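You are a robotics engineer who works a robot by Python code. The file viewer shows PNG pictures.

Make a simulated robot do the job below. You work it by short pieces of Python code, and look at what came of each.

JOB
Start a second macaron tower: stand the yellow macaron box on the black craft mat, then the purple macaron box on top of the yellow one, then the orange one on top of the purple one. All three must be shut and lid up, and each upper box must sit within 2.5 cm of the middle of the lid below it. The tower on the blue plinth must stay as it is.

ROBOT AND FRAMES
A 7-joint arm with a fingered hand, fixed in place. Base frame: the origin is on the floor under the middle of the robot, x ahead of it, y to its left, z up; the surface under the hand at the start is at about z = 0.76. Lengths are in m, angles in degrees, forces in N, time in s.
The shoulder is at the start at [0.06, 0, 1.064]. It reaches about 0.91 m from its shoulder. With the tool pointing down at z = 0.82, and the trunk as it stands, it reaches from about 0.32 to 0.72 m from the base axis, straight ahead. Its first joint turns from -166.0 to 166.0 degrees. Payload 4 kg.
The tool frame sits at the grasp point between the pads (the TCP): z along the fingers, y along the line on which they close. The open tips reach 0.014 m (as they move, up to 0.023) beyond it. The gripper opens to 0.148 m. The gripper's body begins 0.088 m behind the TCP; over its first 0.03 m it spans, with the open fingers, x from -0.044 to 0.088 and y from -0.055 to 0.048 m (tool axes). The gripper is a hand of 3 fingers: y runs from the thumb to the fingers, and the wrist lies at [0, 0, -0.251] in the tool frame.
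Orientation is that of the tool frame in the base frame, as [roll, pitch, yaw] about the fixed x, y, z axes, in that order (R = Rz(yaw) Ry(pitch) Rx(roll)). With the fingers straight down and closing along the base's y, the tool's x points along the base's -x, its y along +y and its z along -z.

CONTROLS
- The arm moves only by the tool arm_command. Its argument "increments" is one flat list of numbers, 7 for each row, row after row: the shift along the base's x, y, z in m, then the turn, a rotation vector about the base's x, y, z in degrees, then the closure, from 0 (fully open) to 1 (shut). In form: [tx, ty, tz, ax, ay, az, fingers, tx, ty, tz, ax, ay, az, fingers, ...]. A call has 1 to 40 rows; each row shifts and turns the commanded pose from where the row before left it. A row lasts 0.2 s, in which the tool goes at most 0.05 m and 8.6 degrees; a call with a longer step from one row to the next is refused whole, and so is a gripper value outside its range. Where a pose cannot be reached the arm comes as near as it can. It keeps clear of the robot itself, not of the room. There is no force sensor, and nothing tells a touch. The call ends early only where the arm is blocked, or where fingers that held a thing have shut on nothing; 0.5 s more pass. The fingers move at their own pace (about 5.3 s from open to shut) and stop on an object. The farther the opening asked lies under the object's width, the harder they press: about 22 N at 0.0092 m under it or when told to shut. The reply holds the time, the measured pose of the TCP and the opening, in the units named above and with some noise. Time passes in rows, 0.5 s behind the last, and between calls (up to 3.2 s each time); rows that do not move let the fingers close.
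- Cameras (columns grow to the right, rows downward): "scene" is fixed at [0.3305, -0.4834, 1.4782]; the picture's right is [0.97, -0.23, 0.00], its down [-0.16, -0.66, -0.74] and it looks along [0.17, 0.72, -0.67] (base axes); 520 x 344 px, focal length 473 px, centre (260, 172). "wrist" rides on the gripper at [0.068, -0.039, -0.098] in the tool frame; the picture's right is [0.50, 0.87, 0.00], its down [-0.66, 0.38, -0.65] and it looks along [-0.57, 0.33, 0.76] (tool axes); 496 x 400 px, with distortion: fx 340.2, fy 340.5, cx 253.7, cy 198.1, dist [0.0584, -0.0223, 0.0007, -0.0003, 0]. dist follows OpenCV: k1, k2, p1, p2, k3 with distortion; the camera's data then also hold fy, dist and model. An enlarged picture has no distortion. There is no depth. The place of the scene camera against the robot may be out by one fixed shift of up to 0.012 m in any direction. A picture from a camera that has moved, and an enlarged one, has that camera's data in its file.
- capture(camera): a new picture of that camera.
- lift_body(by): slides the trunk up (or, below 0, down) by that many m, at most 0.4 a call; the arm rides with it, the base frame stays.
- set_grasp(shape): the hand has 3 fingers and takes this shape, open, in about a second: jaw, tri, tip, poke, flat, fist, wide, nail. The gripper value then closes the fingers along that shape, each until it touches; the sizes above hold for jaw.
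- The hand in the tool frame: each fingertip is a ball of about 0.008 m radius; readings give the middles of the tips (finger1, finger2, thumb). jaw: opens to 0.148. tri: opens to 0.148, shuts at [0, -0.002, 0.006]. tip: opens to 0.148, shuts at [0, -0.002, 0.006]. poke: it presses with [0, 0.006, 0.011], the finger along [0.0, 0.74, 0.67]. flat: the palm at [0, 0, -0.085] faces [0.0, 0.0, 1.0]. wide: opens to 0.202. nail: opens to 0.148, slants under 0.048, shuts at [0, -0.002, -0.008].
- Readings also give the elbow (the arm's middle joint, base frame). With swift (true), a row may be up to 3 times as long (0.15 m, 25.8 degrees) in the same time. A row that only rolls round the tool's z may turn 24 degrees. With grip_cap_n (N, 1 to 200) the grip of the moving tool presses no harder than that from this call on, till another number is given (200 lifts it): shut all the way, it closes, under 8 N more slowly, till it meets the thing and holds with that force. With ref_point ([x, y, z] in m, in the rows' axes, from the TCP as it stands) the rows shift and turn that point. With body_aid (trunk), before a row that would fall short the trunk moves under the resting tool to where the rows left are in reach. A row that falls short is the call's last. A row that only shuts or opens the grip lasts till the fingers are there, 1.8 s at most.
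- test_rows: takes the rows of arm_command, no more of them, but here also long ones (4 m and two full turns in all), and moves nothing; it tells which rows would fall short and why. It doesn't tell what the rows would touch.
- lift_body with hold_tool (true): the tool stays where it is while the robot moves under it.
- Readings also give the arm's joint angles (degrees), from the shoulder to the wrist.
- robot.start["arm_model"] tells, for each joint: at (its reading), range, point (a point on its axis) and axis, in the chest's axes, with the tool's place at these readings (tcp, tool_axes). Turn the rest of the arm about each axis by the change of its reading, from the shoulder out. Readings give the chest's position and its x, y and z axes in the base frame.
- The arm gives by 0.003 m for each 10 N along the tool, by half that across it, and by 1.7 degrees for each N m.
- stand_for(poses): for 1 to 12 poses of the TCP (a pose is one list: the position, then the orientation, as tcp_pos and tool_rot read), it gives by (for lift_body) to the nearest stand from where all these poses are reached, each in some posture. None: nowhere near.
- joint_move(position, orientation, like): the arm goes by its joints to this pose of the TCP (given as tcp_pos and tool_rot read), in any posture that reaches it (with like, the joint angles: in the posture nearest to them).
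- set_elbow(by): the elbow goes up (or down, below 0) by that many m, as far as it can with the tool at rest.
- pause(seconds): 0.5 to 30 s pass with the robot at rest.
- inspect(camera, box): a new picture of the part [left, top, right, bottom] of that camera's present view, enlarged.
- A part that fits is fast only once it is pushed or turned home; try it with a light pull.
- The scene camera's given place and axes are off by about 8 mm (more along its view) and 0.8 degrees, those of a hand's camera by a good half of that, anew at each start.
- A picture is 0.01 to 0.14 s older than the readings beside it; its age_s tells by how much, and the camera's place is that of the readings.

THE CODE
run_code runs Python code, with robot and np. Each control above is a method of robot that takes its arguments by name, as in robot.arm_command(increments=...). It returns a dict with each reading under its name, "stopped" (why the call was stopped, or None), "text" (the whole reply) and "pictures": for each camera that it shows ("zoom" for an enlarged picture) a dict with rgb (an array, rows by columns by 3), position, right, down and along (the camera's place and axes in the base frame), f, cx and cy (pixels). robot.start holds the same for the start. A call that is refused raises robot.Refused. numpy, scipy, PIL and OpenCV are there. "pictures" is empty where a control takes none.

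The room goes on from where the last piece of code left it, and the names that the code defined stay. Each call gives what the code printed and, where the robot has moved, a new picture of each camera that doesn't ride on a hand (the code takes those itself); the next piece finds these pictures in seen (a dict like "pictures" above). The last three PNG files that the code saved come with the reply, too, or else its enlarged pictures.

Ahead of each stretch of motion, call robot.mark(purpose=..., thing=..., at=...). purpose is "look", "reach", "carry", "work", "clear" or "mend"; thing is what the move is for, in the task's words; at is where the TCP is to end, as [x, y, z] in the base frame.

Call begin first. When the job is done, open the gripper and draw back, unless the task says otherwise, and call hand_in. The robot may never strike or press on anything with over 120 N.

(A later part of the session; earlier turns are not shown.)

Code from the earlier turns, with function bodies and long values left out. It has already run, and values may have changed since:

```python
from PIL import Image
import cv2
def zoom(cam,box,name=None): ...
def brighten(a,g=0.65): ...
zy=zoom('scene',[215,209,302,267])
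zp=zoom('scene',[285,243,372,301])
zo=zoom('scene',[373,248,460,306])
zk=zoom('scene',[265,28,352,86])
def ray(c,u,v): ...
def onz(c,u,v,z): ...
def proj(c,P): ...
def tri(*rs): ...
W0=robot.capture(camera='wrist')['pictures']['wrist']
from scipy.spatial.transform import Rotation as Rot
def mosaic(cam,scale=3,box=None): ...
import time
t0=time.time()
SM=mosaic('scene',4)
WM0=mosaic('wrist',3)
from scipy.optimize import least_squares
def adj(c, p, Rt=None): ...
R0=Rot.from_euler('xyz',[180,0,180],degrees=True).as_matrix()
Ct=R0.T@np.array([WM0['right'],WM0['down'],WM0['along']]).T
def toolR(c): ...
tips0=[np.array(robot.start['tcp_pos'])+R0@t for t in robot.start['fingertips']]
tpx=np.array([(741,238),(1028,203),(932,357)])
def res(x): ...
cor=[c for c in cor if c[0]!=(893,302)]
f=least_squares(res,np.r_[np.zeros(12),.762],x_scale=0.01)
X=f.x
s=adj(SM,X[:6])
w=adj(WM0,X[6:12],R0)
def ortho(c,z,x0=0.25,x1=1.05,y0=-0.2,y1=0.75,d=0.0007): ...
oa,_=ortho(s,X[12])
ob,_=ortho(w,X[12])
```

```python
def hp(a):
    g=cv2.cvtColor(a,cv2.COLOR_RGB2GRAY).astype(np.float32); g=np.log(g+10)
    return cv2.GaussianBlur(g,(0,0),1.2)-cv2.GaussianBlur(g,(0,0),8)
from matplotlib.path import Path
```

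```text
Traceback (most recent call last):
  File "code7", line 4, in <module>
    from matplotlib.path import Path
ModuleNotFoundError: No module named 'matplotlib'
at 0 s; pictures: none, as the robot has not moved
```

```python
matpoly=np.array([[0.4359,0.242],[0.6714,0.0079],[1.0125,0.3519],[0.7752,0.5807]],np.float32)
def matd(x,y): return cv2.pointPolygonTest(matpoly*1000,(float(x*1000),float(y*1000)),True)/1000
def match(ca,cb,z,half=22,srch=10,th=0.8,x0=0.25,x1=1.05,y0=-0.25,y1=0.75,d=0.0007,step=36):
    oa,_=ortho(ca,z,x0,x1,y0,y1,d); ob,_=ortho(cb,z,x0,x1,y0,y1,d); A=hp(oa);B=hp(ob); out=[]
    va=oa.max(-1)>0; vb=ob.max(-1)>0
    m=half+srch
    for i in range(m,A.shape[0]-m,step):
        for j in range(m,A.shape[1]-m,step):
            if not(va[i-m:i+m+1,j-m:j+m+1].all() and vb[i-m:i+m+1,j-m:j+m+1].all()): continue
            T=A[i-half:i+half+1,j-half:j+half+1]
            r=cv2.matchTemplate(B[i-m:i+m+1,j-m:j+m+1],T,cv2.TM_CCOEFF_NORMED)
            a,b=np.unravel_index(r.argmax(),r.shape)
            if r[a,b]<th or a in(0,2*srch) or b in (0,2*srch): continue
            Hh=np.array([[r[a,b+1]+r[a,b-1]-2*r[a,b],(r[a+1,b+1]+r[a-1,b-1]-r[a+1,b-1]-r[a-1,b+1])/4],[0,r[a+1,b]+r[a-1,b]-2*r[a,b]]]);Hh[1,0]=Hh[0,1]
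            ev=np.linalg.eigvalsh(-Hh)
            if ev[0]<0.25*ev[1]: continue
            dd=-np.linalg.solve(Hh,[(r[a,b+1]-r[a,b-1])/2,(r[a+1,b]-r[a-1,b])/2])
            Pa=np.array([x0+j*d,y1-i*d,z]); Pb=Pa+[(b-srch+dd[0])*d,-(a-srch+dd[1])*d,0]
            md=matd(*Pa[:2]); k='m' if md>0.005 else ('t' if md<-0.025 else '')
            out.append((proj(ca,Pa)[0],proj(cb,Pb)[0],k))
    return out
M0=match(s,w,0.7605); print(len(M0),sum(k=='m' for _,_,k in M0))
cor0=[c for c in cor if c[0] not in[(1016,342)]]
cor0=[(a,b,'') for a,b,k in cor0]
def rays(c,uv):
    uv=np.array(uv,float); d=c['along']+np.outer((uv[:,0]-c['cx'])/c['f'],c['right'])+np.outer((uv[:,1]-c['cy'])/c['f'],c['down'])
    return d/np.linalg.norm(d,axis=1)[:,None]
def tri2(ca,a,cb,b):
    da=rays(ca,a);db=rays(cb,b); o=cb['position']-ca['position']
    ab=(da*db).sum(1); oa=da@o; ob=db@o
    ta=(oa-ab*ob)/(1-ab**2); tb=(ab*oa-ob)/(1-ab**2)
    wa=(ca['f']/ta)**2; wb=(cb['f']/tb)**2
    return ((ca['position']+da*ta[:,None])*wa[:,None]+(cb['position']+db*tb[:,None])*wb[:,None])/(wa+wb)[:,None]
views=[dict(c=WM0,m=M0+cor0)]
tipobs=[(np.array(tips0),tpx)]
def wcam(c,x,i=None):
    w=adj(c,x[6:12],toolR(c))
    if i is not None: w=adj(w,x[14+6*i:20+6*i])
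    return w
def res(x):
    s=adj(SM,x[:6]); r=[]
    for i,v in enumerate(views):
        w=wcam(v['c'],x,i); a=np.array([m[0] for m in v['m']]); b=np.array([m[1] for m in v['m']]); k=np.array([m[2] for m in v['m']])
        P=tri2(s,a,w,b)
        r+=[((proj(s,P)-a)/0.8).ravel(),((proj(w,P)-b)/0.8).ravel(),(P[k=='m',2]-x[12])/0.0007,(P[k=='t',2]-x[13])/0.0007]
    r=np.concatenate(r); r=np.sign(r)*np.sqrt(4*np.log1p(r*r/4)); r=[r]
    for P,uv in tipobs: r.append(((proj(s,P)-uv)/3).ravel())
    for i in range(len(views)): r+=[x[14+6*i:17+6*i]/0.0005,x[17+6*i:20+6*i]/0.001]
    r+=[x[:3]/0.01,x[3:6]/0.012,x[6:9]/0.004,x[9:12]/0.007,[(x[13]-0.76)/0.005]]
    return np.concatenate(r)
f=least_squares(res,np.r_[X[:13],.76,np.zeros(6)],x_scale=0.01); X=f.x
print(X,f.cost,len(f.fun)); print(np.sqrt(np.diag(np.linalg.inv(f.jac.T@f.jac))))
s=adj(SM,X[:6]); w=wcam(WM0,X,0); print(proj(w,tips0), proj(s,tips0)-tpx)
```

```text
263 121
[-0.0043  0.0052 -0.0189 -0.0045  0.0096  0.0113 -0.0011  0.0019 -0.0048
  0.0084  0.0132  0.      0.7629  0.7608  0.      0.      0.0001 -0.0002
  0.0003 -0.    ] 59.518682766317774 1359
[0.0041 0.006  0.0036 0.0007 0.0006 0.005  0.0011 0.0031 0.0019 0.0013
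 0.0012 0.005  0.0032 0.0032 0.0005 0.0005 0.0005 0.001  0.001  0.001 ]
[[1453.4635  196.9108]
 [ 761.2     890.2397]
 [  69.0988  200.7262]] [[ 1.001   0.2682]
 [-1.9386  1.139 ]
 [ 0.7544 -2.163 ]]
at 0 s; pictures: none, as the robot has not moved
```

```python
from scipy.ndimage import map_coordinates
def profile(sh,N=40):
    R,hb,hl,g,n,m=sh  # radius, base height, lid height, band, exponents
    t=np.linspace(0,np.pi/2,N)
    r=R*np.cos(t).clip(0)**(2/n); zz=np.sin(t)**(2/m)
    return np.r_[r[::-1],r],np.r_[hb-hb*zz[::-1],hb+g+hl*zz]
def pts(sh,c0):
    r,z=profile(sh); a=np.linspace(0,2*np.pi,120,endpoint=False)
    return np.stack([np.outer(r,np.cos(a)).ravel(),np.outer(r,np.sin(a)).ravel(),np.repeat(z,len(a))],-1)+c0
ANG=np.linspace(0,2*np.pi,72,endpoint=False); NN=np.stack([np.cos(ANG),np.sin(ANG)],-1)
def sil(c,sh,c0):
    uv=proj(c,pts(sh,c0)); d=uv@NN.T; return uv[d.argmax(0)],d.max(0)
def edges(c,sh,c0,rng=12):
    p,_=sil(c,sh,c0); im=cv2.GaussianBlur(np.log(c['rgb'].astype(np.float32)+8),(0,0),1.0)
    ts=np.arange(-rng,rng+.1,0.25); out=[];st=[]
    for q,n in zip(p,NN):
        pr=0
        for o in(-2,0,2):
            uv=q+np.outer(ts,n)+o*np.array([-n[1],n[0]])
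            pr=pr+np.stack([map_coordinates(im[...,k],[uv[:,1],uv[:,0]],order=1,mode='nearest') for k in range(3)],-1)/3
        gr=np.gradient(pr,axis=0); gr=np.c_[gr.mean(1),2*(gr-gr.mean(1,keepdims=True))]
        g=np.linalg.norm(gr,axis=1); out.append(q+ts[g.argmax()]*n); st.append(g.max())
    return np.array(out),np.array(st)
def zc(z,X):
    d=adj(z,X[:6]); d['cx']-=0.5; d['cy']-=0.5; return d
cams=[zc(z,X) for z in(zy,zp,zo,zk)]
ZT=X[13]
sh=np.array([0.041,0.03,0.03,0.006,2.8,2.8])
C=[onz(c,*uv,ZT+0.033)-[0,0,0.033] for c,uv in zip(cams,[(255,175),(257,176),(262,172),(254,162)])]
obs=[(cams[i],i) for i in range(4)]+[(w,3)]
for it,rng in enumerate([14,8,4]):
    E=[edges(c,sh,C[i],rng)[0] for c,i in obs]
    def rs(x):
        return np.concatenate([sil(c,x[:6],np.r_[x[6+2*i:8+2*i],ZT])[1]-(e*NN).sum(1) for (c,i),e in zip(obs,E)]+[[(x[3]-0.006)/0.001]])
    f=least_squares(rs,np.r_[sh,np.array(C)[:,:2].ravel()],x_scale=np.r_[[.001]*4,.1,.1,[.001]*8],loss='cauchy',f_scale=1.0)
    sh=f.x[:6]; C=[np.r_[f.x[6+2*i:8+2*i],ZT] for i in range(4)]
    print(sh,sh[1:4].sum(),C,f.cost)
def ring(c0,r,z): 
    a=np.linspace(0,2*np.pi,60); return c0+np.stack([r*np.cos(a),r*np.sin(a),np.full(60,z)],-1)
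def draw(c,sh,c0,im=None):
    if im is None: im=brighten(c['rgb']).copy()
    for q in sil(c,sh,c0)[0]: cv2.circle(im,tuple(np.round(q).astype(int).tolist()),1,(255,0,0),-1)
    for q in proj(c,ring(c0,sh[0]+.0005,sh[1]+sh[3]/2)): cv2.circle(im,tuple(np.round(q).astype(int).tolist()),1,(0,255,255),-1)
    return im
I=[draw(cams[i],sh,C[i]) for i in range(4)]
Image.fromarray(np.vstack([np.hstack(I[:2]),np.hstack(I[2:])])).resize((1560,1032)).save('a.png')
```

```text
code9:5: RuntimeWarning: divide by zero encountered in power
  r=R*np.cos(t).clip(0)**(2/n); zz=np.sin(t)**(2/m)
code3:14: RuntimeWarning: invalid value encountered in divide
  x=P@c['right']/(P@c['along']); y=P@c['down']/(P@c['along'])
[0.0391 0.0284 0.0237 0.0063 5.0628 1.8814] 0.058445595284514804 [array([0.4383, 0.0559, 0.7608]), array([ 0.5373, -0.043 ,  0.7608]), array([ 0.6788, -0.0853,  0.7608]), array([0.7208, 0.672 , 0.7608])] 117.41173302446441
[0.0391 0.0289 0.0231 0.0062 5.3795 1.7899] 0.05828942272838319 [array([0.4382, 0.0558, 0.7608]), array([ 0.5373, -0.0431,  0.7608]), array([ 0.6788, -0.0854,  0.7608]), array([0.7208, 0.6718, 0.7608])] 93.0982144256114
[0.0391 0.0287 0.0234 0.0064 5.1697 1.8562] 0.05848371652621868 [array([0.4382, 0.0558, 0.7608]), array([ 0.5372, -0.0431,  0.7608]), array([ 0.6787, -0.0854,  0.7608]), array([0.7207, 0.6718, 0.7608])] 64.5440325759213
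at 0 s; pictures: a.png
```

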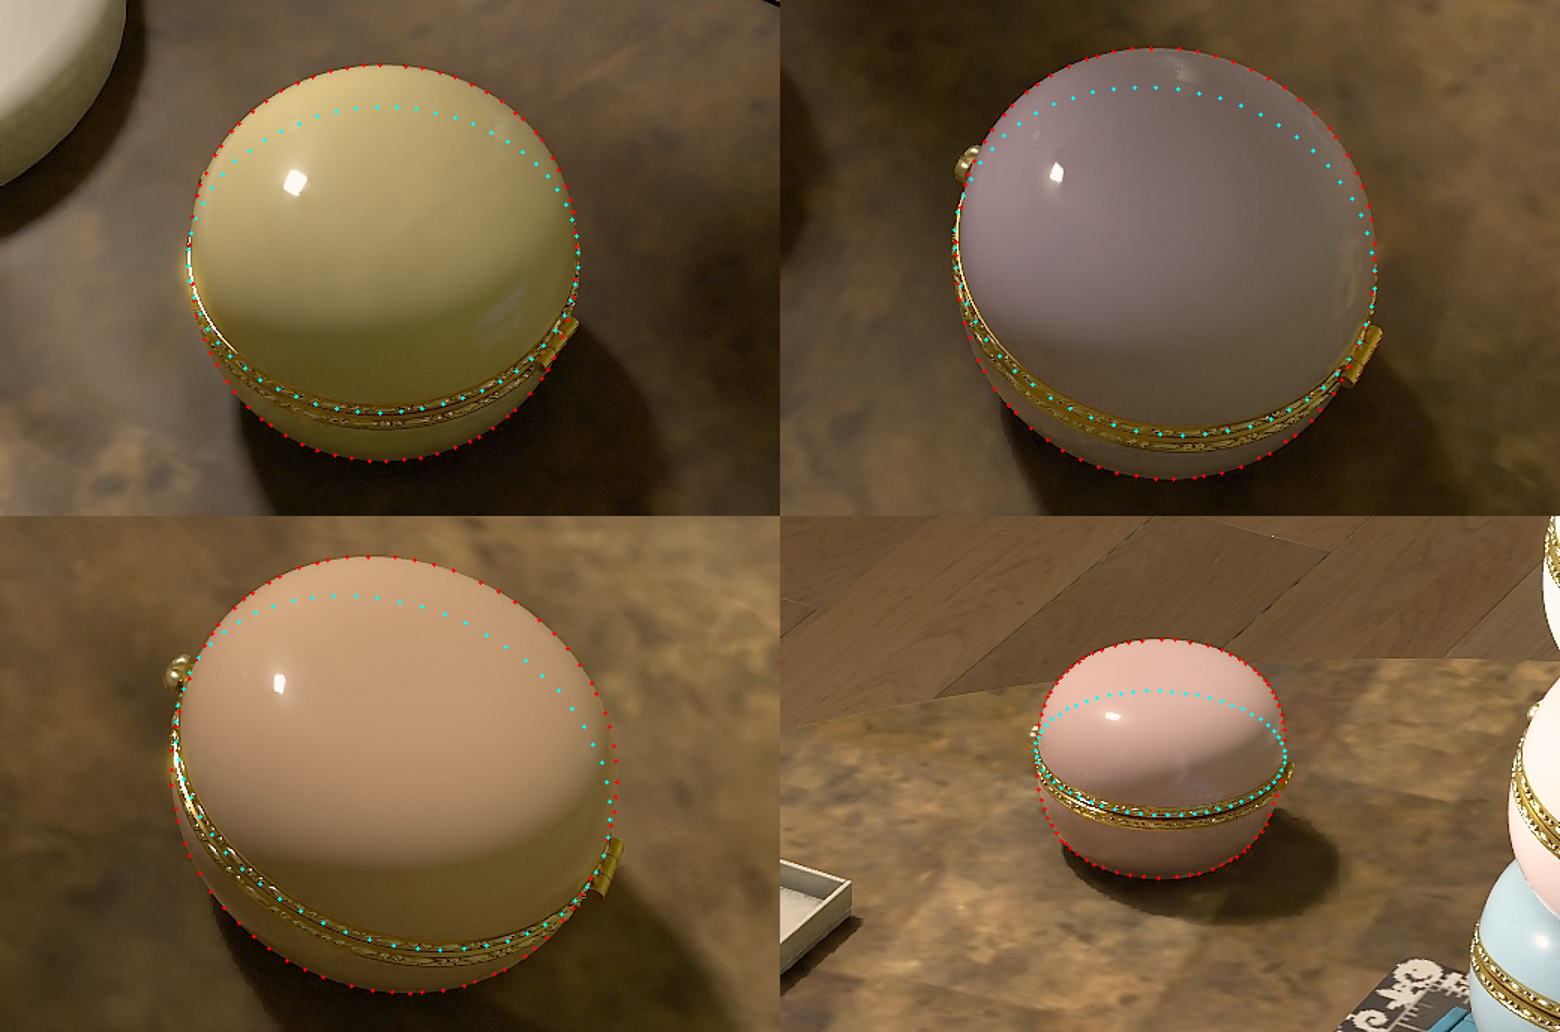

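```python
for i,(h,cl) in enumerate([((373,229),None),((388,237),(126,110)),((406,234),(119,105))]):
    P=onz(cams[i],*h,ZT+0.029)-C[i]; print('hinge',np.degrees(np.arctan2(P[1],P[0])),np.hypot(*P[:2]))
    if cl: P=onz(cams[i],*cl,ZT+0.029)-C[i]; print('clasp',np.degrees(np.arctan2(P[1],P[0])),np.hypot(*P[:2]))
print('lamp',onz(s,782,820,ZT+0.022))
from scipy.interpolate import CubicSpline
from scipy.special import comb
def bez(P,n=400):
    P=np.array(P,float); k=len(P)-1; t=np.linspace(0,1,n)[:,None]
    return sum(comb(k,i)*t**i*(1-t)**(k-i)*P[i] for i in range(k+1))
def rows_along(path,n,yaw=0,g0=0,g1=0,prof=None):
    L=np.r_[0,np.cumsum(np.linalg.norm(np.diff(path,axis=0),axis=1))]
    t=np.linspace(0,1,n+1); u=3*t**2-2*t**3 if prof is None else prof(t)
    Q=np.stack([np.interp(u*L[-1],L,path[:,k]) for k in range(3)],-1)
    rows=np.c_[np.diff(Q,axis=0),np.zeros((n,2)),np.diff(u)*yaw,g0+(g1-g0)*t[1:]]
    return rows,Q
cur=np.array(robot.start['tcp_pos'])
pre=np.r_[C[0][:2],0.862]
rows,Q=rows_along(bez([cur,[0.53,0.26,1.0],[0.52,0.10,0.97],[0.445,0.056,0.92],pre]),14,yaw=8,g0=0,g1=0.27)
print(Q,np.linalg.norm(rows[:,:3],axis=1).max(),np.hypot(Q[:,0]-0.339,Q[:,1]-0.174))
print(robot.test_rows(increments=rows.ravel().tolist())['text'])
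print(robot.stand_for(poses=[[0.438,0.056,0.79,180,0,-172],[0.537,-0.043,0.79,180,0,-172],[0.679,-0.085,0.79,180,0,-172],[0.679,-0.085,0.9,180,0,-172],[0.64,0.145,0.79,180,0,-172],[0.64,0.145,0.95,180,0,-172],[0.64,0.145,1.02,180,0,-172]])['text'])
```

```text
hinge -43.094480629292924 0.04095492051822742
hinge -43.302876157606626 0.04085657059513485
clasp 133.62493354638116 0.0419301330260809
hinge -42.39587960362114 0.041375237947500886
clasp 132.98332897100153 0.04159236565159218
lamp [0.3391 0.1714 0.7828]
[[0.4356 0.3184 1.0006]
 [0.4399 0.3156 1.0005]
 [0.4513 0.3067 1.0001]
 [0.4666 0.2907 0.9987]
 [0.4817 0.2669 0.9956]
 [0.4931 0.2365 0.99  ]
 [0.4988 0.2018 0.9817]
 [0.498  0.1659 0.9705]
 [0.4911 0.1317 0.9564]
 [0.4794 0.102  0.9394]
 [0.4654 0.0793 0.9202]
 [0.4521 0.0647 0.8998]
 [0.443  0.0578 0.8808]
 [0.439  0.056  0.8671]
 [0.4382 0.0558 0.862 ]] 0.03764105056263606 [0.1737 0.1739 0.1739 0.1729 0.1702 0.1663 0.1622 0.1592 0.1579 0.1578
 0.1579 0.1573 0.1559 0.1547 0.1543]
every row is in reach
fingertips at the last pose, as now bent (base frame): [[0.363, 0.086, 0.856], [0.503, 0.106, 0.856], [0.45, -0.026, 0.856]]
by: None
at 0 s; pictures: scene
```

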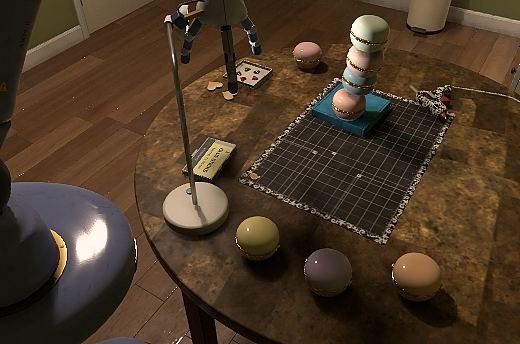

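```python
for p in [[0.438,0.056,0.79],[0.537,-0.043,0.79],[0.679,-0.085,0.79],[0.679,-0.085,0.87],[0.679,-0.085,0.92],[0.64,0.145,0.79],[0.64,0.145,0.95],[0.64,0.145,1.0],[0.64,0.145,1.02],[0.615,0.165,0.79],[0.615,0.165,0.95],[0.615,0.165,1.0],[0.615,0.165,1.03]]:
    print(p,robot.stand_for(poses=[p+[180,0,-166]])['text'], '|', robot.test_rows(increments=list(np.array(p)-cur)+[0,0,14,0])['text'].split('\nfingertips')[0])
```

```text
[0.438, 0.056, 0.79] by: 0.0 | every row is in reach
[0.537, -0.043, 0.79] by: 0.0 | every row is in reach
[0.679, -0.085, 0.79] by: 0.0 | every row is in reach
[0.679, -0.085, 0.87] by: 0.0 | every row is in reach
[0.679, -0.085, 0.92] by: None | every row is in reach
[0.64, 0.145, 0.79] by: 0.0 | every row is in reach
[0.64, 0.145, 0.95] by: 0.0 | every row is in reach
[0.64, 0.145, 1.0] by: 0.0 | every row is in reach
[0.64, 0.145, 1.02] by: None | every row is in reach
[0.615, 0.165, 0.79] by: 0.0 | every row is in reach
[0.615, 0.165, 0.95] by: 0.0 | every row is in reach
[0.615, 0.165, 1.0] by: 0.0 | every row is in reach
[0.615, 0.165, 1.03] by: 0.0 | every row is in reach
at 0 s; pictures: scene
```

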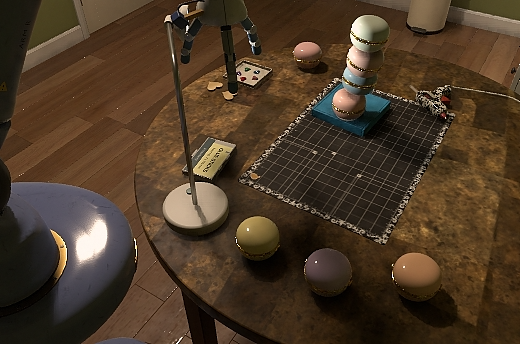

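```python
rows,Q=rows_along(bez([cur,[0.53,0.26,1.0],[0.52,0.10,0.97],[0.445,0.056,0.92],pre]),14,yaw=14,g0=0,g1=0.27)
robot.mark(purpose='reach',thing='yellow macaron box',at=[float(C[0][0]),float(C[0][1]),0.795])
r=robot.arm_command(increments=rows.ravel().tolist()); print(r['text'])
cmd=pre.copy(); r1=r
WM1=mosaic('wrist',3)
Image.fromarray(brighten(WM1['rgb'])).save('a.png')
SM1=mosaic('scene',6,[170,110,340,275])
Image.fromarray(brighten(SM1['rgb'])).save('b.png')
```

```text
t: 3.3
tcp_pos: [0.4379, 0.0548, 0.8619]
tool_rot: [179.9, -0.1, -166.1]
grip_width: 0.1043
shape: jaw
fingertips: [[0.0533, 0.032, 0.0057], [-0.0532, 0.0314, 0.0055], [-0.0005, -0.0622, 0.0057]]
joint angles: [4.5, 24.2, 14.8, 121.7, -10.2, 35.2, -86.4]
elbow: [0.2302, -0.0037, 1.3556]
joints allow a turn about the tool's z of: [320.0, -130.0]
trunk travel left (down, up): [-0.499, 0.091]
chest position: [0.001, -0.0006, 1.0646]
chest axes: [[1.0, 0.0, 0.0], [0.0, 1.0, 0.0], [0.0, 0.0, 1.0]]
at 3 s; pictures: scene, a.png, b.png
```

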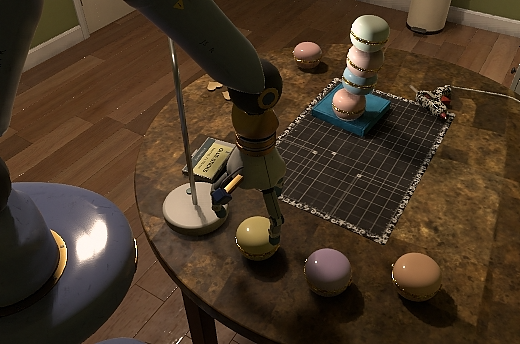

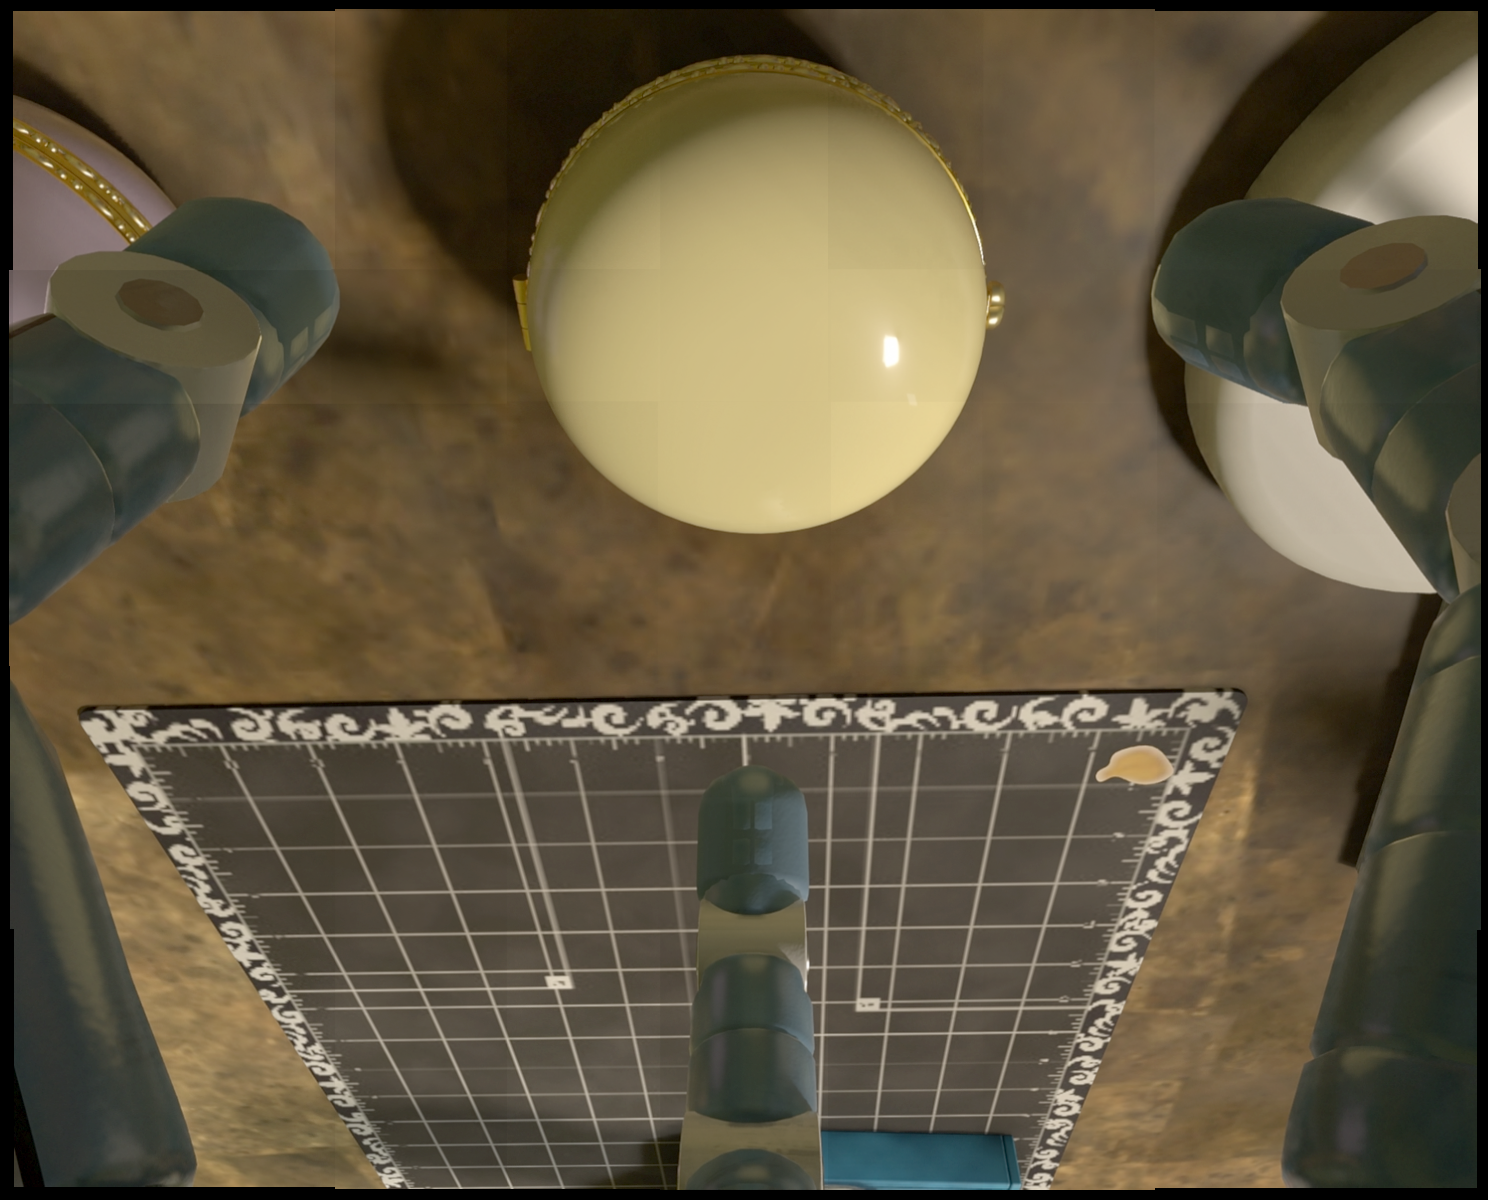

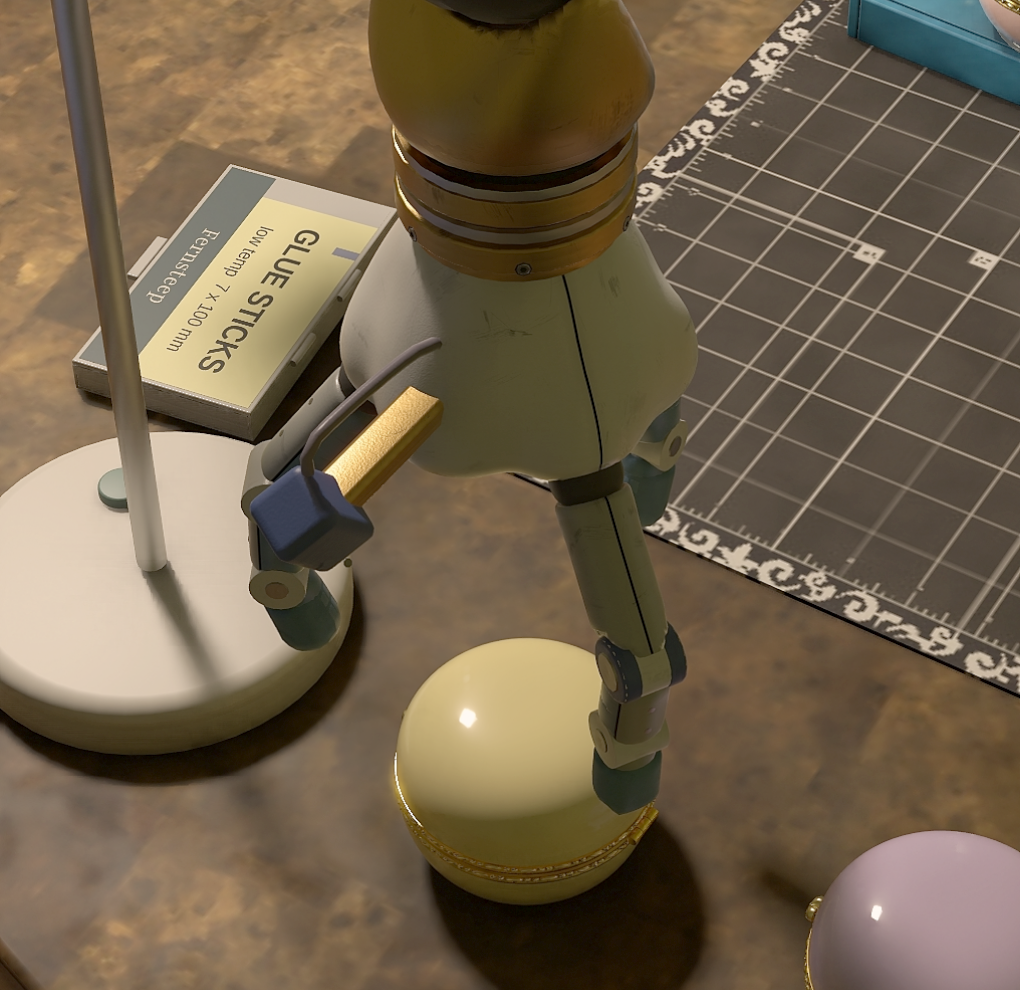

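```python
def tipsof(r):
    R=Rot.from_euler('xyz',r['tool_rot'],degrees=True).as_matrix(); return np.array(r['tcp_pos'])+np.array(r['fingertips'])@R.T
s=adj(SM,X[:6]); w1=wcam(WM1,X)
print(proj(adj(SM1,X[:6]),tipsof(r1)), proj(w1,tipsof(r1)))
M1=match(s,w1,0.762,th=0.75,step=26); print(len(M1),sum(k=='m' for _,_,k in M1))
views=[dict(c=WM0,m=M0+cor0),dict(c=WM1,m=M1)]
def toSM(c,uv): 
    uv=np.array(uv,float); return (uv-[c['cx'],c['cy']])/c['f']*SM['f']+[SM['cx'],SM['cy']]
tipobs=[(np.array(tips0),tpx),(tipsof(r1)[[0,2]],toSM(SM1,[(308,621),(624,783)]))]
f=least_squares(res,np.r_[X[:20],np.zeros(6)],x_scale=0.01); X=f.x
print(X,f.cost,len(f.fun)); print(np.sqrt(np.diag(np.linalg.inv(f.jac.T@f.jac))))
s=adj(SM,X[:6]); w=wcam(WM0,X,0); w1=wcam(WM1,X,1); ZT=X[13]
print(proj(w1,tipsof(r1)),[proj(s,P)-uv for P,uv in tipobs])
cams=[zc(z,X) for z in(zy,zp,zo,zk)]
obs=[(cams[i],i) for i in range(4)]+[(w,3),(w1,0)]
for it,rng in enumerate([14,8,4]):
    E=[edges(c,sh,C[i],rng)[0] for c,i in obs]
    f=least_squares(rs,np.r_[sh,np.array(C)[:,:2].ravel()],x_scale=np.r_[[.001]*4,.1,.1,[.001]*8],loss='cauchy',f_scale=1.0)
    sh=f.x[:6]; C=[np.r_[f.x[6+2*i:8+2*i],ZT] for i in range(4)]
    print(sh,sh[1:4].sum(),C,f.cost)
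Image.fromarray(draw(w1,sh,C[0])[:620,400:1120]).save('a.png')
```

```text
[[306.9268 615.0006]
 [635.5307 495.404 ]
 [627.164  777.8262]] [[1246.87    286.9973]
 [ 757.5713  815.6902]
 [ 253.1442  283.8311]]
296 199
[-0.003   0.0075 -0.0196 -0.0049  0.0096  0.0124 -0.0014  0.0026 -0.0041
  0.0087  0.0119 -0.0006  0.7635  0.7614 -0.     -0.0001  0.0003 -0.0002
  0.0011  0.0003  0.      0.0002 -0.0003  0.0002 -0.0008 -0.0003] 69.05796958491118 2803
[0.0017 0.002  0.0017 0.0006 0.0005 0.0023 0.0008 0.0018 0.0015 0.0009
 0.0008 0.0024 0.0017 0.0017 0.0005 0.0005 0.0004 0.0008 0.0007 0.0007
 0.0005 0.0005 0.0004 0.0008 0.0007 0.0007]
[[1248.6382  282.2462]
 [ 754.5546  815.7074]
 [ 242.876   278.1537]] [array([[ 0.4195,  0.6806],
       [-1.7257,  1.592 ],
       [ 0.3997, -1.1667]]), array([[-1.6556, -1.5112],
       [ 1.605 , -0.2563]])]
[0.0392 0.0287 0.0239 0.0061 5.1999 1.7451] 0.05859488727118433 [array([0.4387, 0.0569, 0.7614]), array([ 0.5376, -0.0417,  0.7614]), array([ 0.6788, -0.0838,  0.7614]), array([0.7197, 0.6712, 0.7614])] 172.704424537055
[0.0392 0.0288 0.0236 0.0061 5.2391 1.7496] 0.05846592404537015 [array([0.4386, 0.0569, 0.7614]), array([ 0.5376, -0.0417,  0.7614]), array([ 0.6789, -0.0838,  0.7614]), array([0.7198, 0.6712, 0.7614])] 124.67502935466777
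[0.0392 0.0286 0.0237 0.0062 5.2232 1.7422] 0.05852067192736809 [array([0.4386, 0.0569, 0.7614]), array([ 0.5376, -0.0417,  0.7614]), array([ 0.6789, -0.0838,  0.7614]), array([0.7197, 0.6712, 0.7614])] 87.11045201527439
at 3 s; pictures: a.png
```

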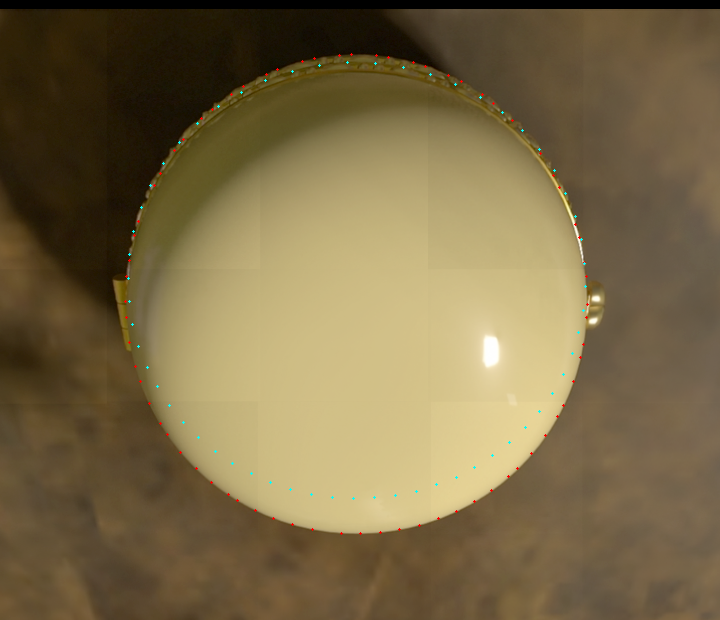

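```python
ZG=0.787; GO=0.27
tgt=np.r_[C[0][:2],ZG]
p0=np.array(r['tcp_pos'])
rows,Q=rows_along(bez([p0,np.r_[tgt[:2],0.83],tgt]),6,g0=GO,g1=GO)
rows=np.vstack([rows,[0,0,0,0,0,0,1.0]])
robot.mark(purpose='reach',thing='yellow macaron box',at=tgt.tolist())
r=robot.arm_command(increments=rows.ravel().tolist(),grip_cap_n=10); print(r['text']); rg0=r
def look(box=None,wr=True,scale=6):
    out=[]
    if wr:
        Wm=mosaic('wrist',2); Image.fromarray(brighten(Wm['rgb'])).save('a.png'); out.append(Wm)
    if box is not None:
        Sm=mosaic('scene',scale,box); Image.fromarray(brighten(Sm['rgb'])).save('b.png'); out.append(Sm)
    return out
WG0,SG0=look([200,170,320,275])
```

```text
t: 7.2
tcp_pos: [0.4411, 0.0572, 0.7859]
tool_rot: [179.9, -0.1, -166.1]
grip_width: 0.0719
shape: jaw
fingertips: [[0.0389, 0.0228, 0.0056], [-0.0361, 0.0212, 0.0048], [-0.0002, -0.0452, 0.0062]]
joint angles: [0.7, 35.4, 10.7, 121.7, -15.0, 24.1, -82.1]
elbow: [0.282, 0.0035, 1.3176]
joints allow a turn about the tool's z of: [330.0, -130.0]
trunk travel left (down, up): [-0.499, 0.091]
chest position: [0.0011, -0.0005, 1.0646]
chest axes: [[1.0, 0.0, -0.0001], [0.0, 1.0, -0.0001], [0.0001, 0.0001, 1.0]]
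at 7 s; pictures: scene, a.png, b.png
```

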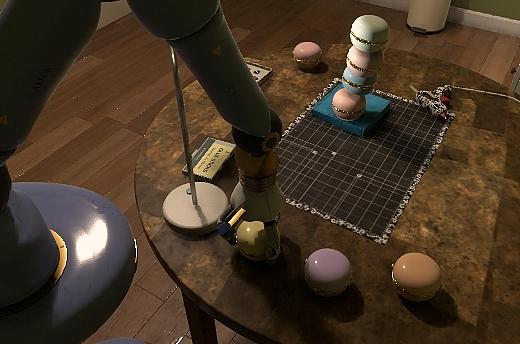

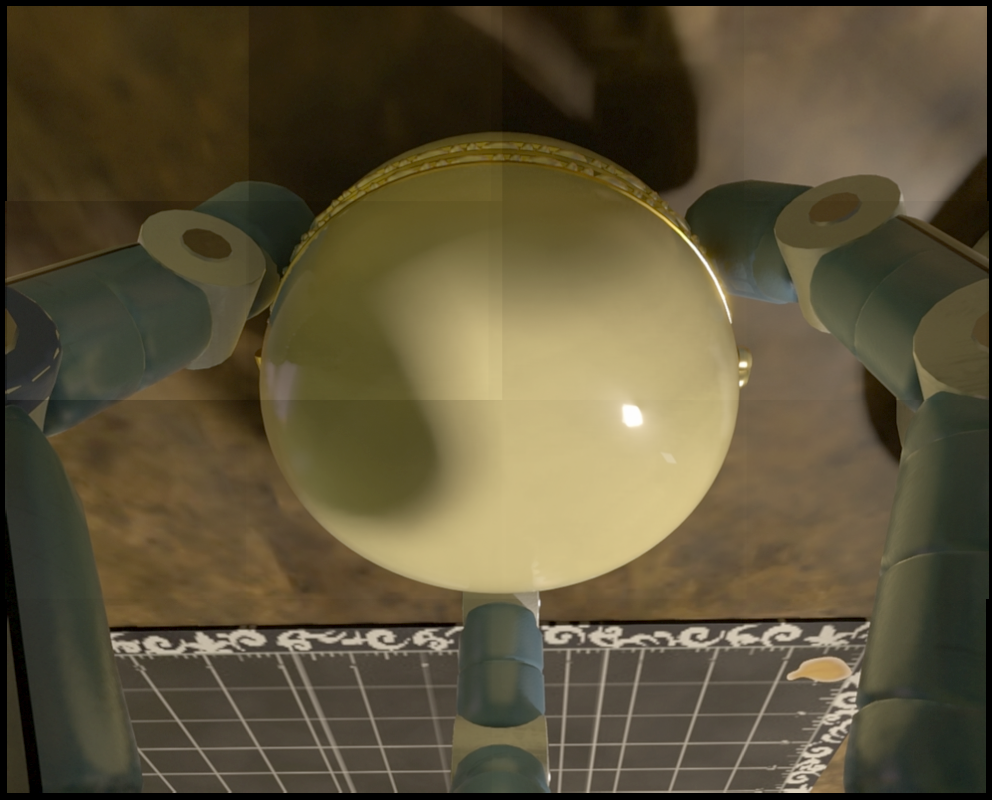

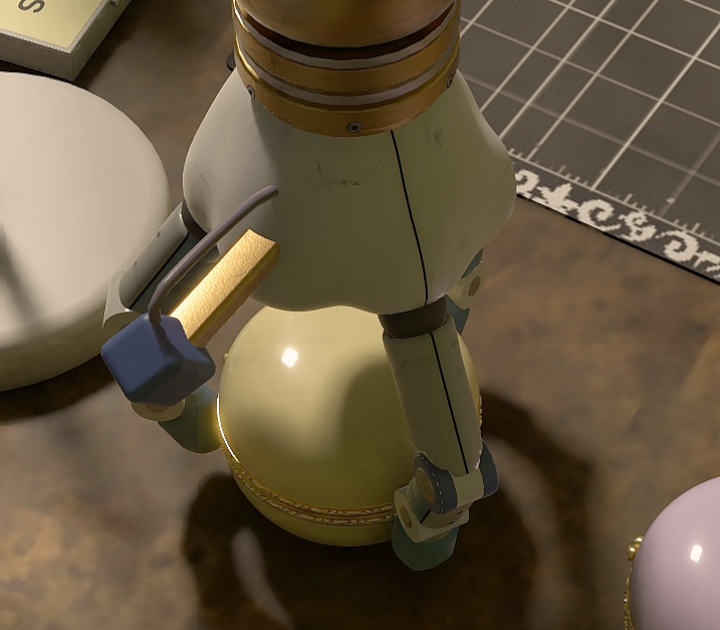

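```python
def fitbox(cs,c0,fixz=None,rngs=(16,8,4)):
    c0=np.array(c0,float)
    for rng in rngs:
        E=[edges(c,sh,c0,rng)[0] for c in cs]
        def rr(x):
            p=x if fixz is None else np.r_[x[:2],fixz]
            return np.concatenate([sil(c,sh,p)[1]-(e*NN).sum(1) for c,e in zip(cs,E)])
        f=least_squares(rr,c0,x_scale=.001,loss='cauchy',f_scale=1.0); c0=f.x.copy()
        if fixz is not None: c0[2]=fixz
    return c0,round(float(np.median(abs(f.fun))),2)
print('at grasp',fitbox([wcam(WG0,X)],C[0]),fitbox([wcam(WG0,X),adj(SG0,X[:6])],C[0]))
T=np.array([0.615,0.165])
p0=np.array(r['tcp_pos']); ZP0=p0[2]+(X[12]-X[13])
end=np.r_[T,ZP0+0.012]
rows,Q=rows_along(bez([p0,p0+[0,0,0.07],end+[0,0,0.06],end]),12,g0=1,g1=1); print(Q)
robot.mark(purpose='carry',thing='yellow macaron box',at=[*T.tolist(),float(ZP0)])
r=robot.arm_command(increments=rows.ravel().tolist()); print(r['text'])
WH0,SH0=look([260,115,380,225])
print('hover',fitbox([wcam(WH0,X)],np.array(r['tcp_pos'])-[0,0,0.025]),fitbox([wcam(WH0,X),adj(SH0,X[:6])],np.array(r['tcp_pos'])-[0,0,0.025]))
```

```text
at grasp (array([0.4386, 0.0568, 0.762 ]), 0.26) (array([0.4386, 0.0568, 0.762 ]), 0.95)
[[0.4411 0.0572 0.7859]
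 [0.4414 0.0574 0.7907]
 [0.4451 0.0597 0.8033]
 [0.4568 0.067  0.8181]
 [0.4759 0.0788 0.8299]
 [0.4995 0.0934 0.8378]
 [0.5253 0.1094 0.8415]
 [0.5513 0.1255 0.8413]
 [0.5755 0.1405 0.8372]
 [0.5959 0.1532 0.8288]
 [0.6096 0.1617 0.8167]
 [0.6146 0.1648 0.8048]
 [0.615  0.165  0.8   ]]
t: 9.9
tcp_pos: [0.6144, 0.165, 0.7992]
tool_rot: [179.9, -0.2, -166.1]
grip_width: 0.0718
shape: jaw
fingertips: [[0.0389, 0.0228, 0.0056], [-0.0361, 0.0212, 0.0048], [-0.0002, -0.0452, 0.0062]]
joint angles: [-9.0, 57.0, 13.4, 71.6, -13.9, 53.0, -78.9]
elbow: [0.3587, 0.0573, 1.2174]
joints allow a turn about the tool's z of: [290.0, -110.0]
trunk travel left (down, up): [-0.499, 0.091]
chest position: [0.0012, -0.0005, 1.0646]
chest axes: [[1.0, 0.0, -0.0002], [0.0, 1.0, -0.0001], [0.0002, 0.0001, 1.0]]
hover (array([0.6121, 0.1655, 0.7771]), 0.27) (array([0.6121, 0.1655, 0.7771]), 1.55)
at 10 s; pictures: scene, a.png, b.png
```

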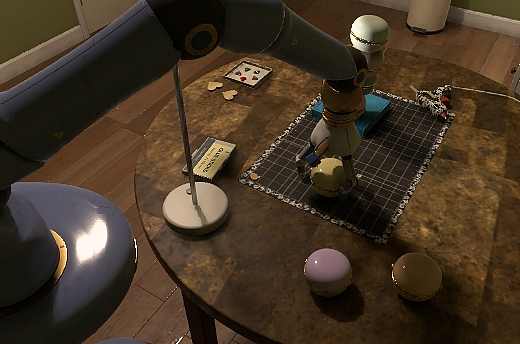

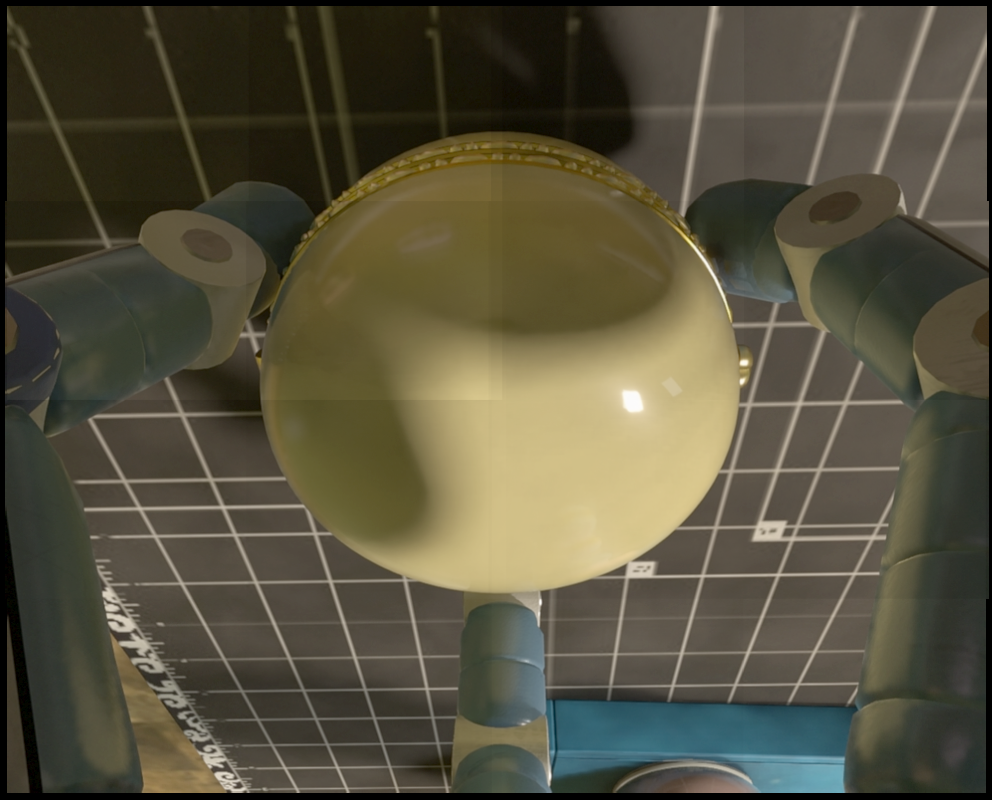

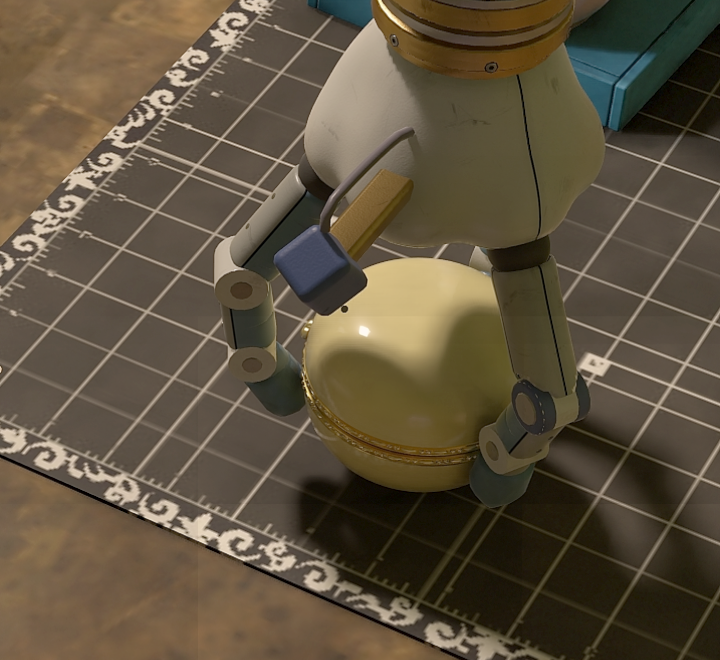

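```python
def pnp(Wm,th=0.7,step=14,half=18,reg=(0.42,0.95,-0.2,0.5)):
    w=wcam(Wm,X); s=adj(SM,X[:6])
    M=[m for m in match(s,w,X[12],half=half,th=th,x0=reg[0],x1=reg[1],y0=reg[2],y1=reg[3],step=step) if m[2]]
    P=np.array([onz(s,*a,X[12] if k=='m' else X[13]) for a,b,k in M]); b=np.array([m[1] for m in M])
    f=least_squares(lambda x:np.r_[(proj(adj(w,x),P)-b).ravel(),x[:3]/0.003,x[3:]/0.005],np.zeros(6),x_scale=.001,loss='cauchy')
    print('pnp',len(M),f.x,np.median(abs(f.fun)))
    return adj(w,f.x)
print(WG0['position']-rg0['tcp_pos'],WH0['position']-r['tcp_pos'],WM1['position']-r1['tcp_pos'])
wg=pnp(WG0); wh=pnp(WH0)
print(fitbox([wg],C[0]),fitbox([wh],[0.6121,0.1655,0.7771]))
print(fitbox([adj(SH0,X[:6])],[0.6121,0.1655,0.7771],fixz=0.776))
```

```text
[-0.0577 -0.0539  0.0968] [-0.0572 -0.0531  0.0987] [-0.0562 -0.0542  0.0965]
pnp 198 [ 0.0005 -0.0007 -0.0006  0.0016 -0.0001 -0.0002] 0.0698489319470923
pnp 343 [-0.0005 -0.0005 -0.0013 -0.0008 -0.0003 -0.0007] 0.08075187050252453
(array([0.4392, 0.0562, 0.7615]), 0.27) (array([0.6116, 0.1648, 0.7758]), 0.35)
(array([0.6118, 0.1647, 0.776 ]), 0.98)
at 10 s; pictures: none, as the robot has not moved
```

```python
def setdown(d,thing):
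    global r
    p0=np.array(r['tcp_pos']); d=np.array(d,float)
    rows=np.array([[d[0]*.7,d[1]*.7,d[2]*.4,0,0,0,1],[d[0]*.3,d[1]*.3,d[2]*.33,0,0,0,1],[0,0,d[2]*.19,0,0,0,1],[0,0,d[2]*.08,0,0,0,1]])
    robot.mark(purpose='carry',thing=thing,at=(p0+d).tolist())
    r=robot.arm_command(increments=rows.ravel().tolist()); print(r['text'])
setdown([0,0,-0.0128],'yellow macaron box')
WD0,=look()
print(fitbox([pnp(WD0)],[0.6116,0.1648,0.7635]),X[12])
```

```text
t: 11.0
tcp_pos: [0.6143, 0.1663, 0.7885]
tool_rot: [179.9, -0.1, -166.1]
grip_width: 0.0718
shape: jaw
fingertips: [[0.0385, 0.0223, 0.0061], [-0.0357, 0.0198, 0.0051], [-0.0002, -0.0452, 0.0062]]
joint angles: [-9.1, 58.1, 13.2, 71.7, -14.2, 51.7, -78.8]
elbow: [0.3583, 0.055, 1.212]
joints allow a turn about the tool's z of: [290.0, -110.0]
trunk travel left (down, up): [-0.499, 0.091]
chest position: [0.0012, -0.0005, 1.0646]
chest axes: [[1.0, 0.0, -0.0002], [0.0, 1.0, -0.0001], [0.0002, 0.0001, 1.0]]
pnp 303 [-0.0008  0.0011 -0.0011 -0.0007 -0.0001  0.0006] 0.07963767770618801
(array([0.6117, 0.1651, 0.7642]), 0.29) 0.7634616015511336
at 11 s; pictures: scene, a.png
```

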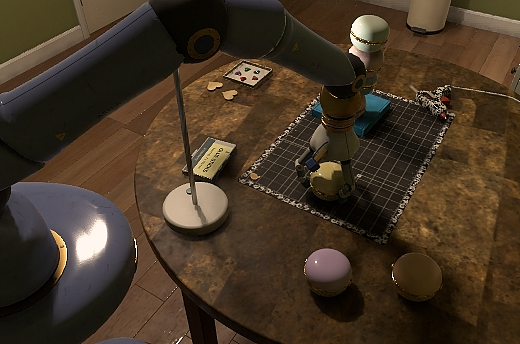

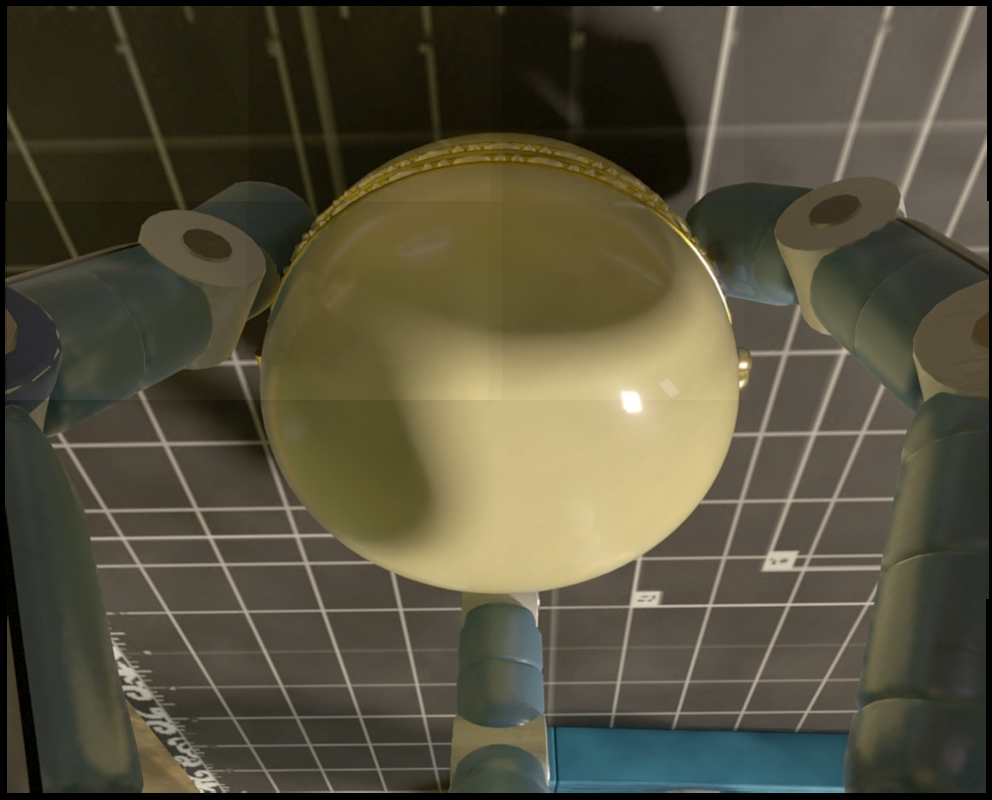

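```python
def release(thing):
    global r
    robot.mark(purpose='clear',thing=thing,at=list(r['tcp_pos']))
    r=robot.arm_command(increments=[0,0,0,0,0,0,GO]); print(r['grip_width'],r['fingertips'],r['stopped'])
    assert r['grip_width']>0.098
def updown(p0,p1,zclear,ztop,n=200):
    a=np.r_[p0[:2],zclear]
    return np.vstack([np.linspace(p0,a,50)[:-1],bez([a,np.r_[p0[:2],ztop],np.r_[p1[:2],ztop],p1],n)])
release('yellow macaron box')
p0=np.array([0.614,0.1655,0.7875]); pre=np.r_[C[1][:2],0.862]
rows,Q=rows_along(updown(p0,pre,0.84,0.90),13,g0=GO,g1=GO); print(Q)
robot.mark(purpose='reach',thing='purple macaron box',at=[*C[1][:2].tolist(),ZG])
r=robot.arm_command(increments=rows.ravel().tolist()); print(r['text'])
WP1,SP1=look([260,140,390,305])
w2=pnp(WP1)
print(fitbox([wcam(WP1,X)],C[1],fixz=ZT),fitbox([w2],C[1],fixz=ZT),C[1])
```

```text
0.1043 [[0.0527, 0.0312, 0.0055], [-0.0533, 0.0307, 0.0056], [-0.0004, -0.0618, 0.0059]] None
[[ 0.614   0.1655  0.7875]
 [ 0.614   0.1655  0.7926]
 [ 0.614   0.1655  0.8067]
 [ 0.614   0.1655  0.8281]
 [ 0.6124  0.161   0.8544]
 [ 0.6036  0.1373  0.8723]
 [ 0.5924  0.107   0.8819]
 [ 0.5806  0.0749  0.8868]
 [ 0.5689  0.0432  0.8882]
 [ 0.5581  0.0138  0.8867]
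 [ 0.5488 -0.0114  0.8825]
 [ 0.5417 -0.0305  0.8757]
 [ 0.5381 -0.0405  0.8668]
 [ 0.5376 -0.0417  0.862 ]]
t: 15.7
tcp_pos: [0.5377, -0.043, 0.8635]
tool_rot: [179.8, -0.1, -166.1]
grip_width: 0.1043
shape: jaw
fingertips: [[0.0527, 0.0312, 0.0055], [-0.0531, 0.0308, 0.0062], [-0.0004, -0.0618, 0.0059]]
joint angles: [14.8, 36.2, 12.9, 99.3, -10.4, 45.7, -100.8]
elbow: [0.284, -0.0492, 1.3139]
joints allow a turn about the tool's z of: [330.0, -110.0]
trunk travel left (down, up): [-0.499, 0.091]
chest position: [0.0011, -0.0005, 1.0645]
chest axes: [[1.0, 0.0, -0.0001], [0.0, 1.0, 0.0], [0.0001, 0.0, 1.0]]
pnp 754 [ 0.0003  0.001   0.0003  0.0021 -0.0006  0.0005] 0.0703619803476272
(array([ 0.5371, -0.0432,  0.7614]), 0.27) (array([ 0.5376, -0.0417,  0.7614]), 0.47) [ 0.5376 -0.0417  0.7614]
at 16 s; pictures: scene, a.png, b.png
```

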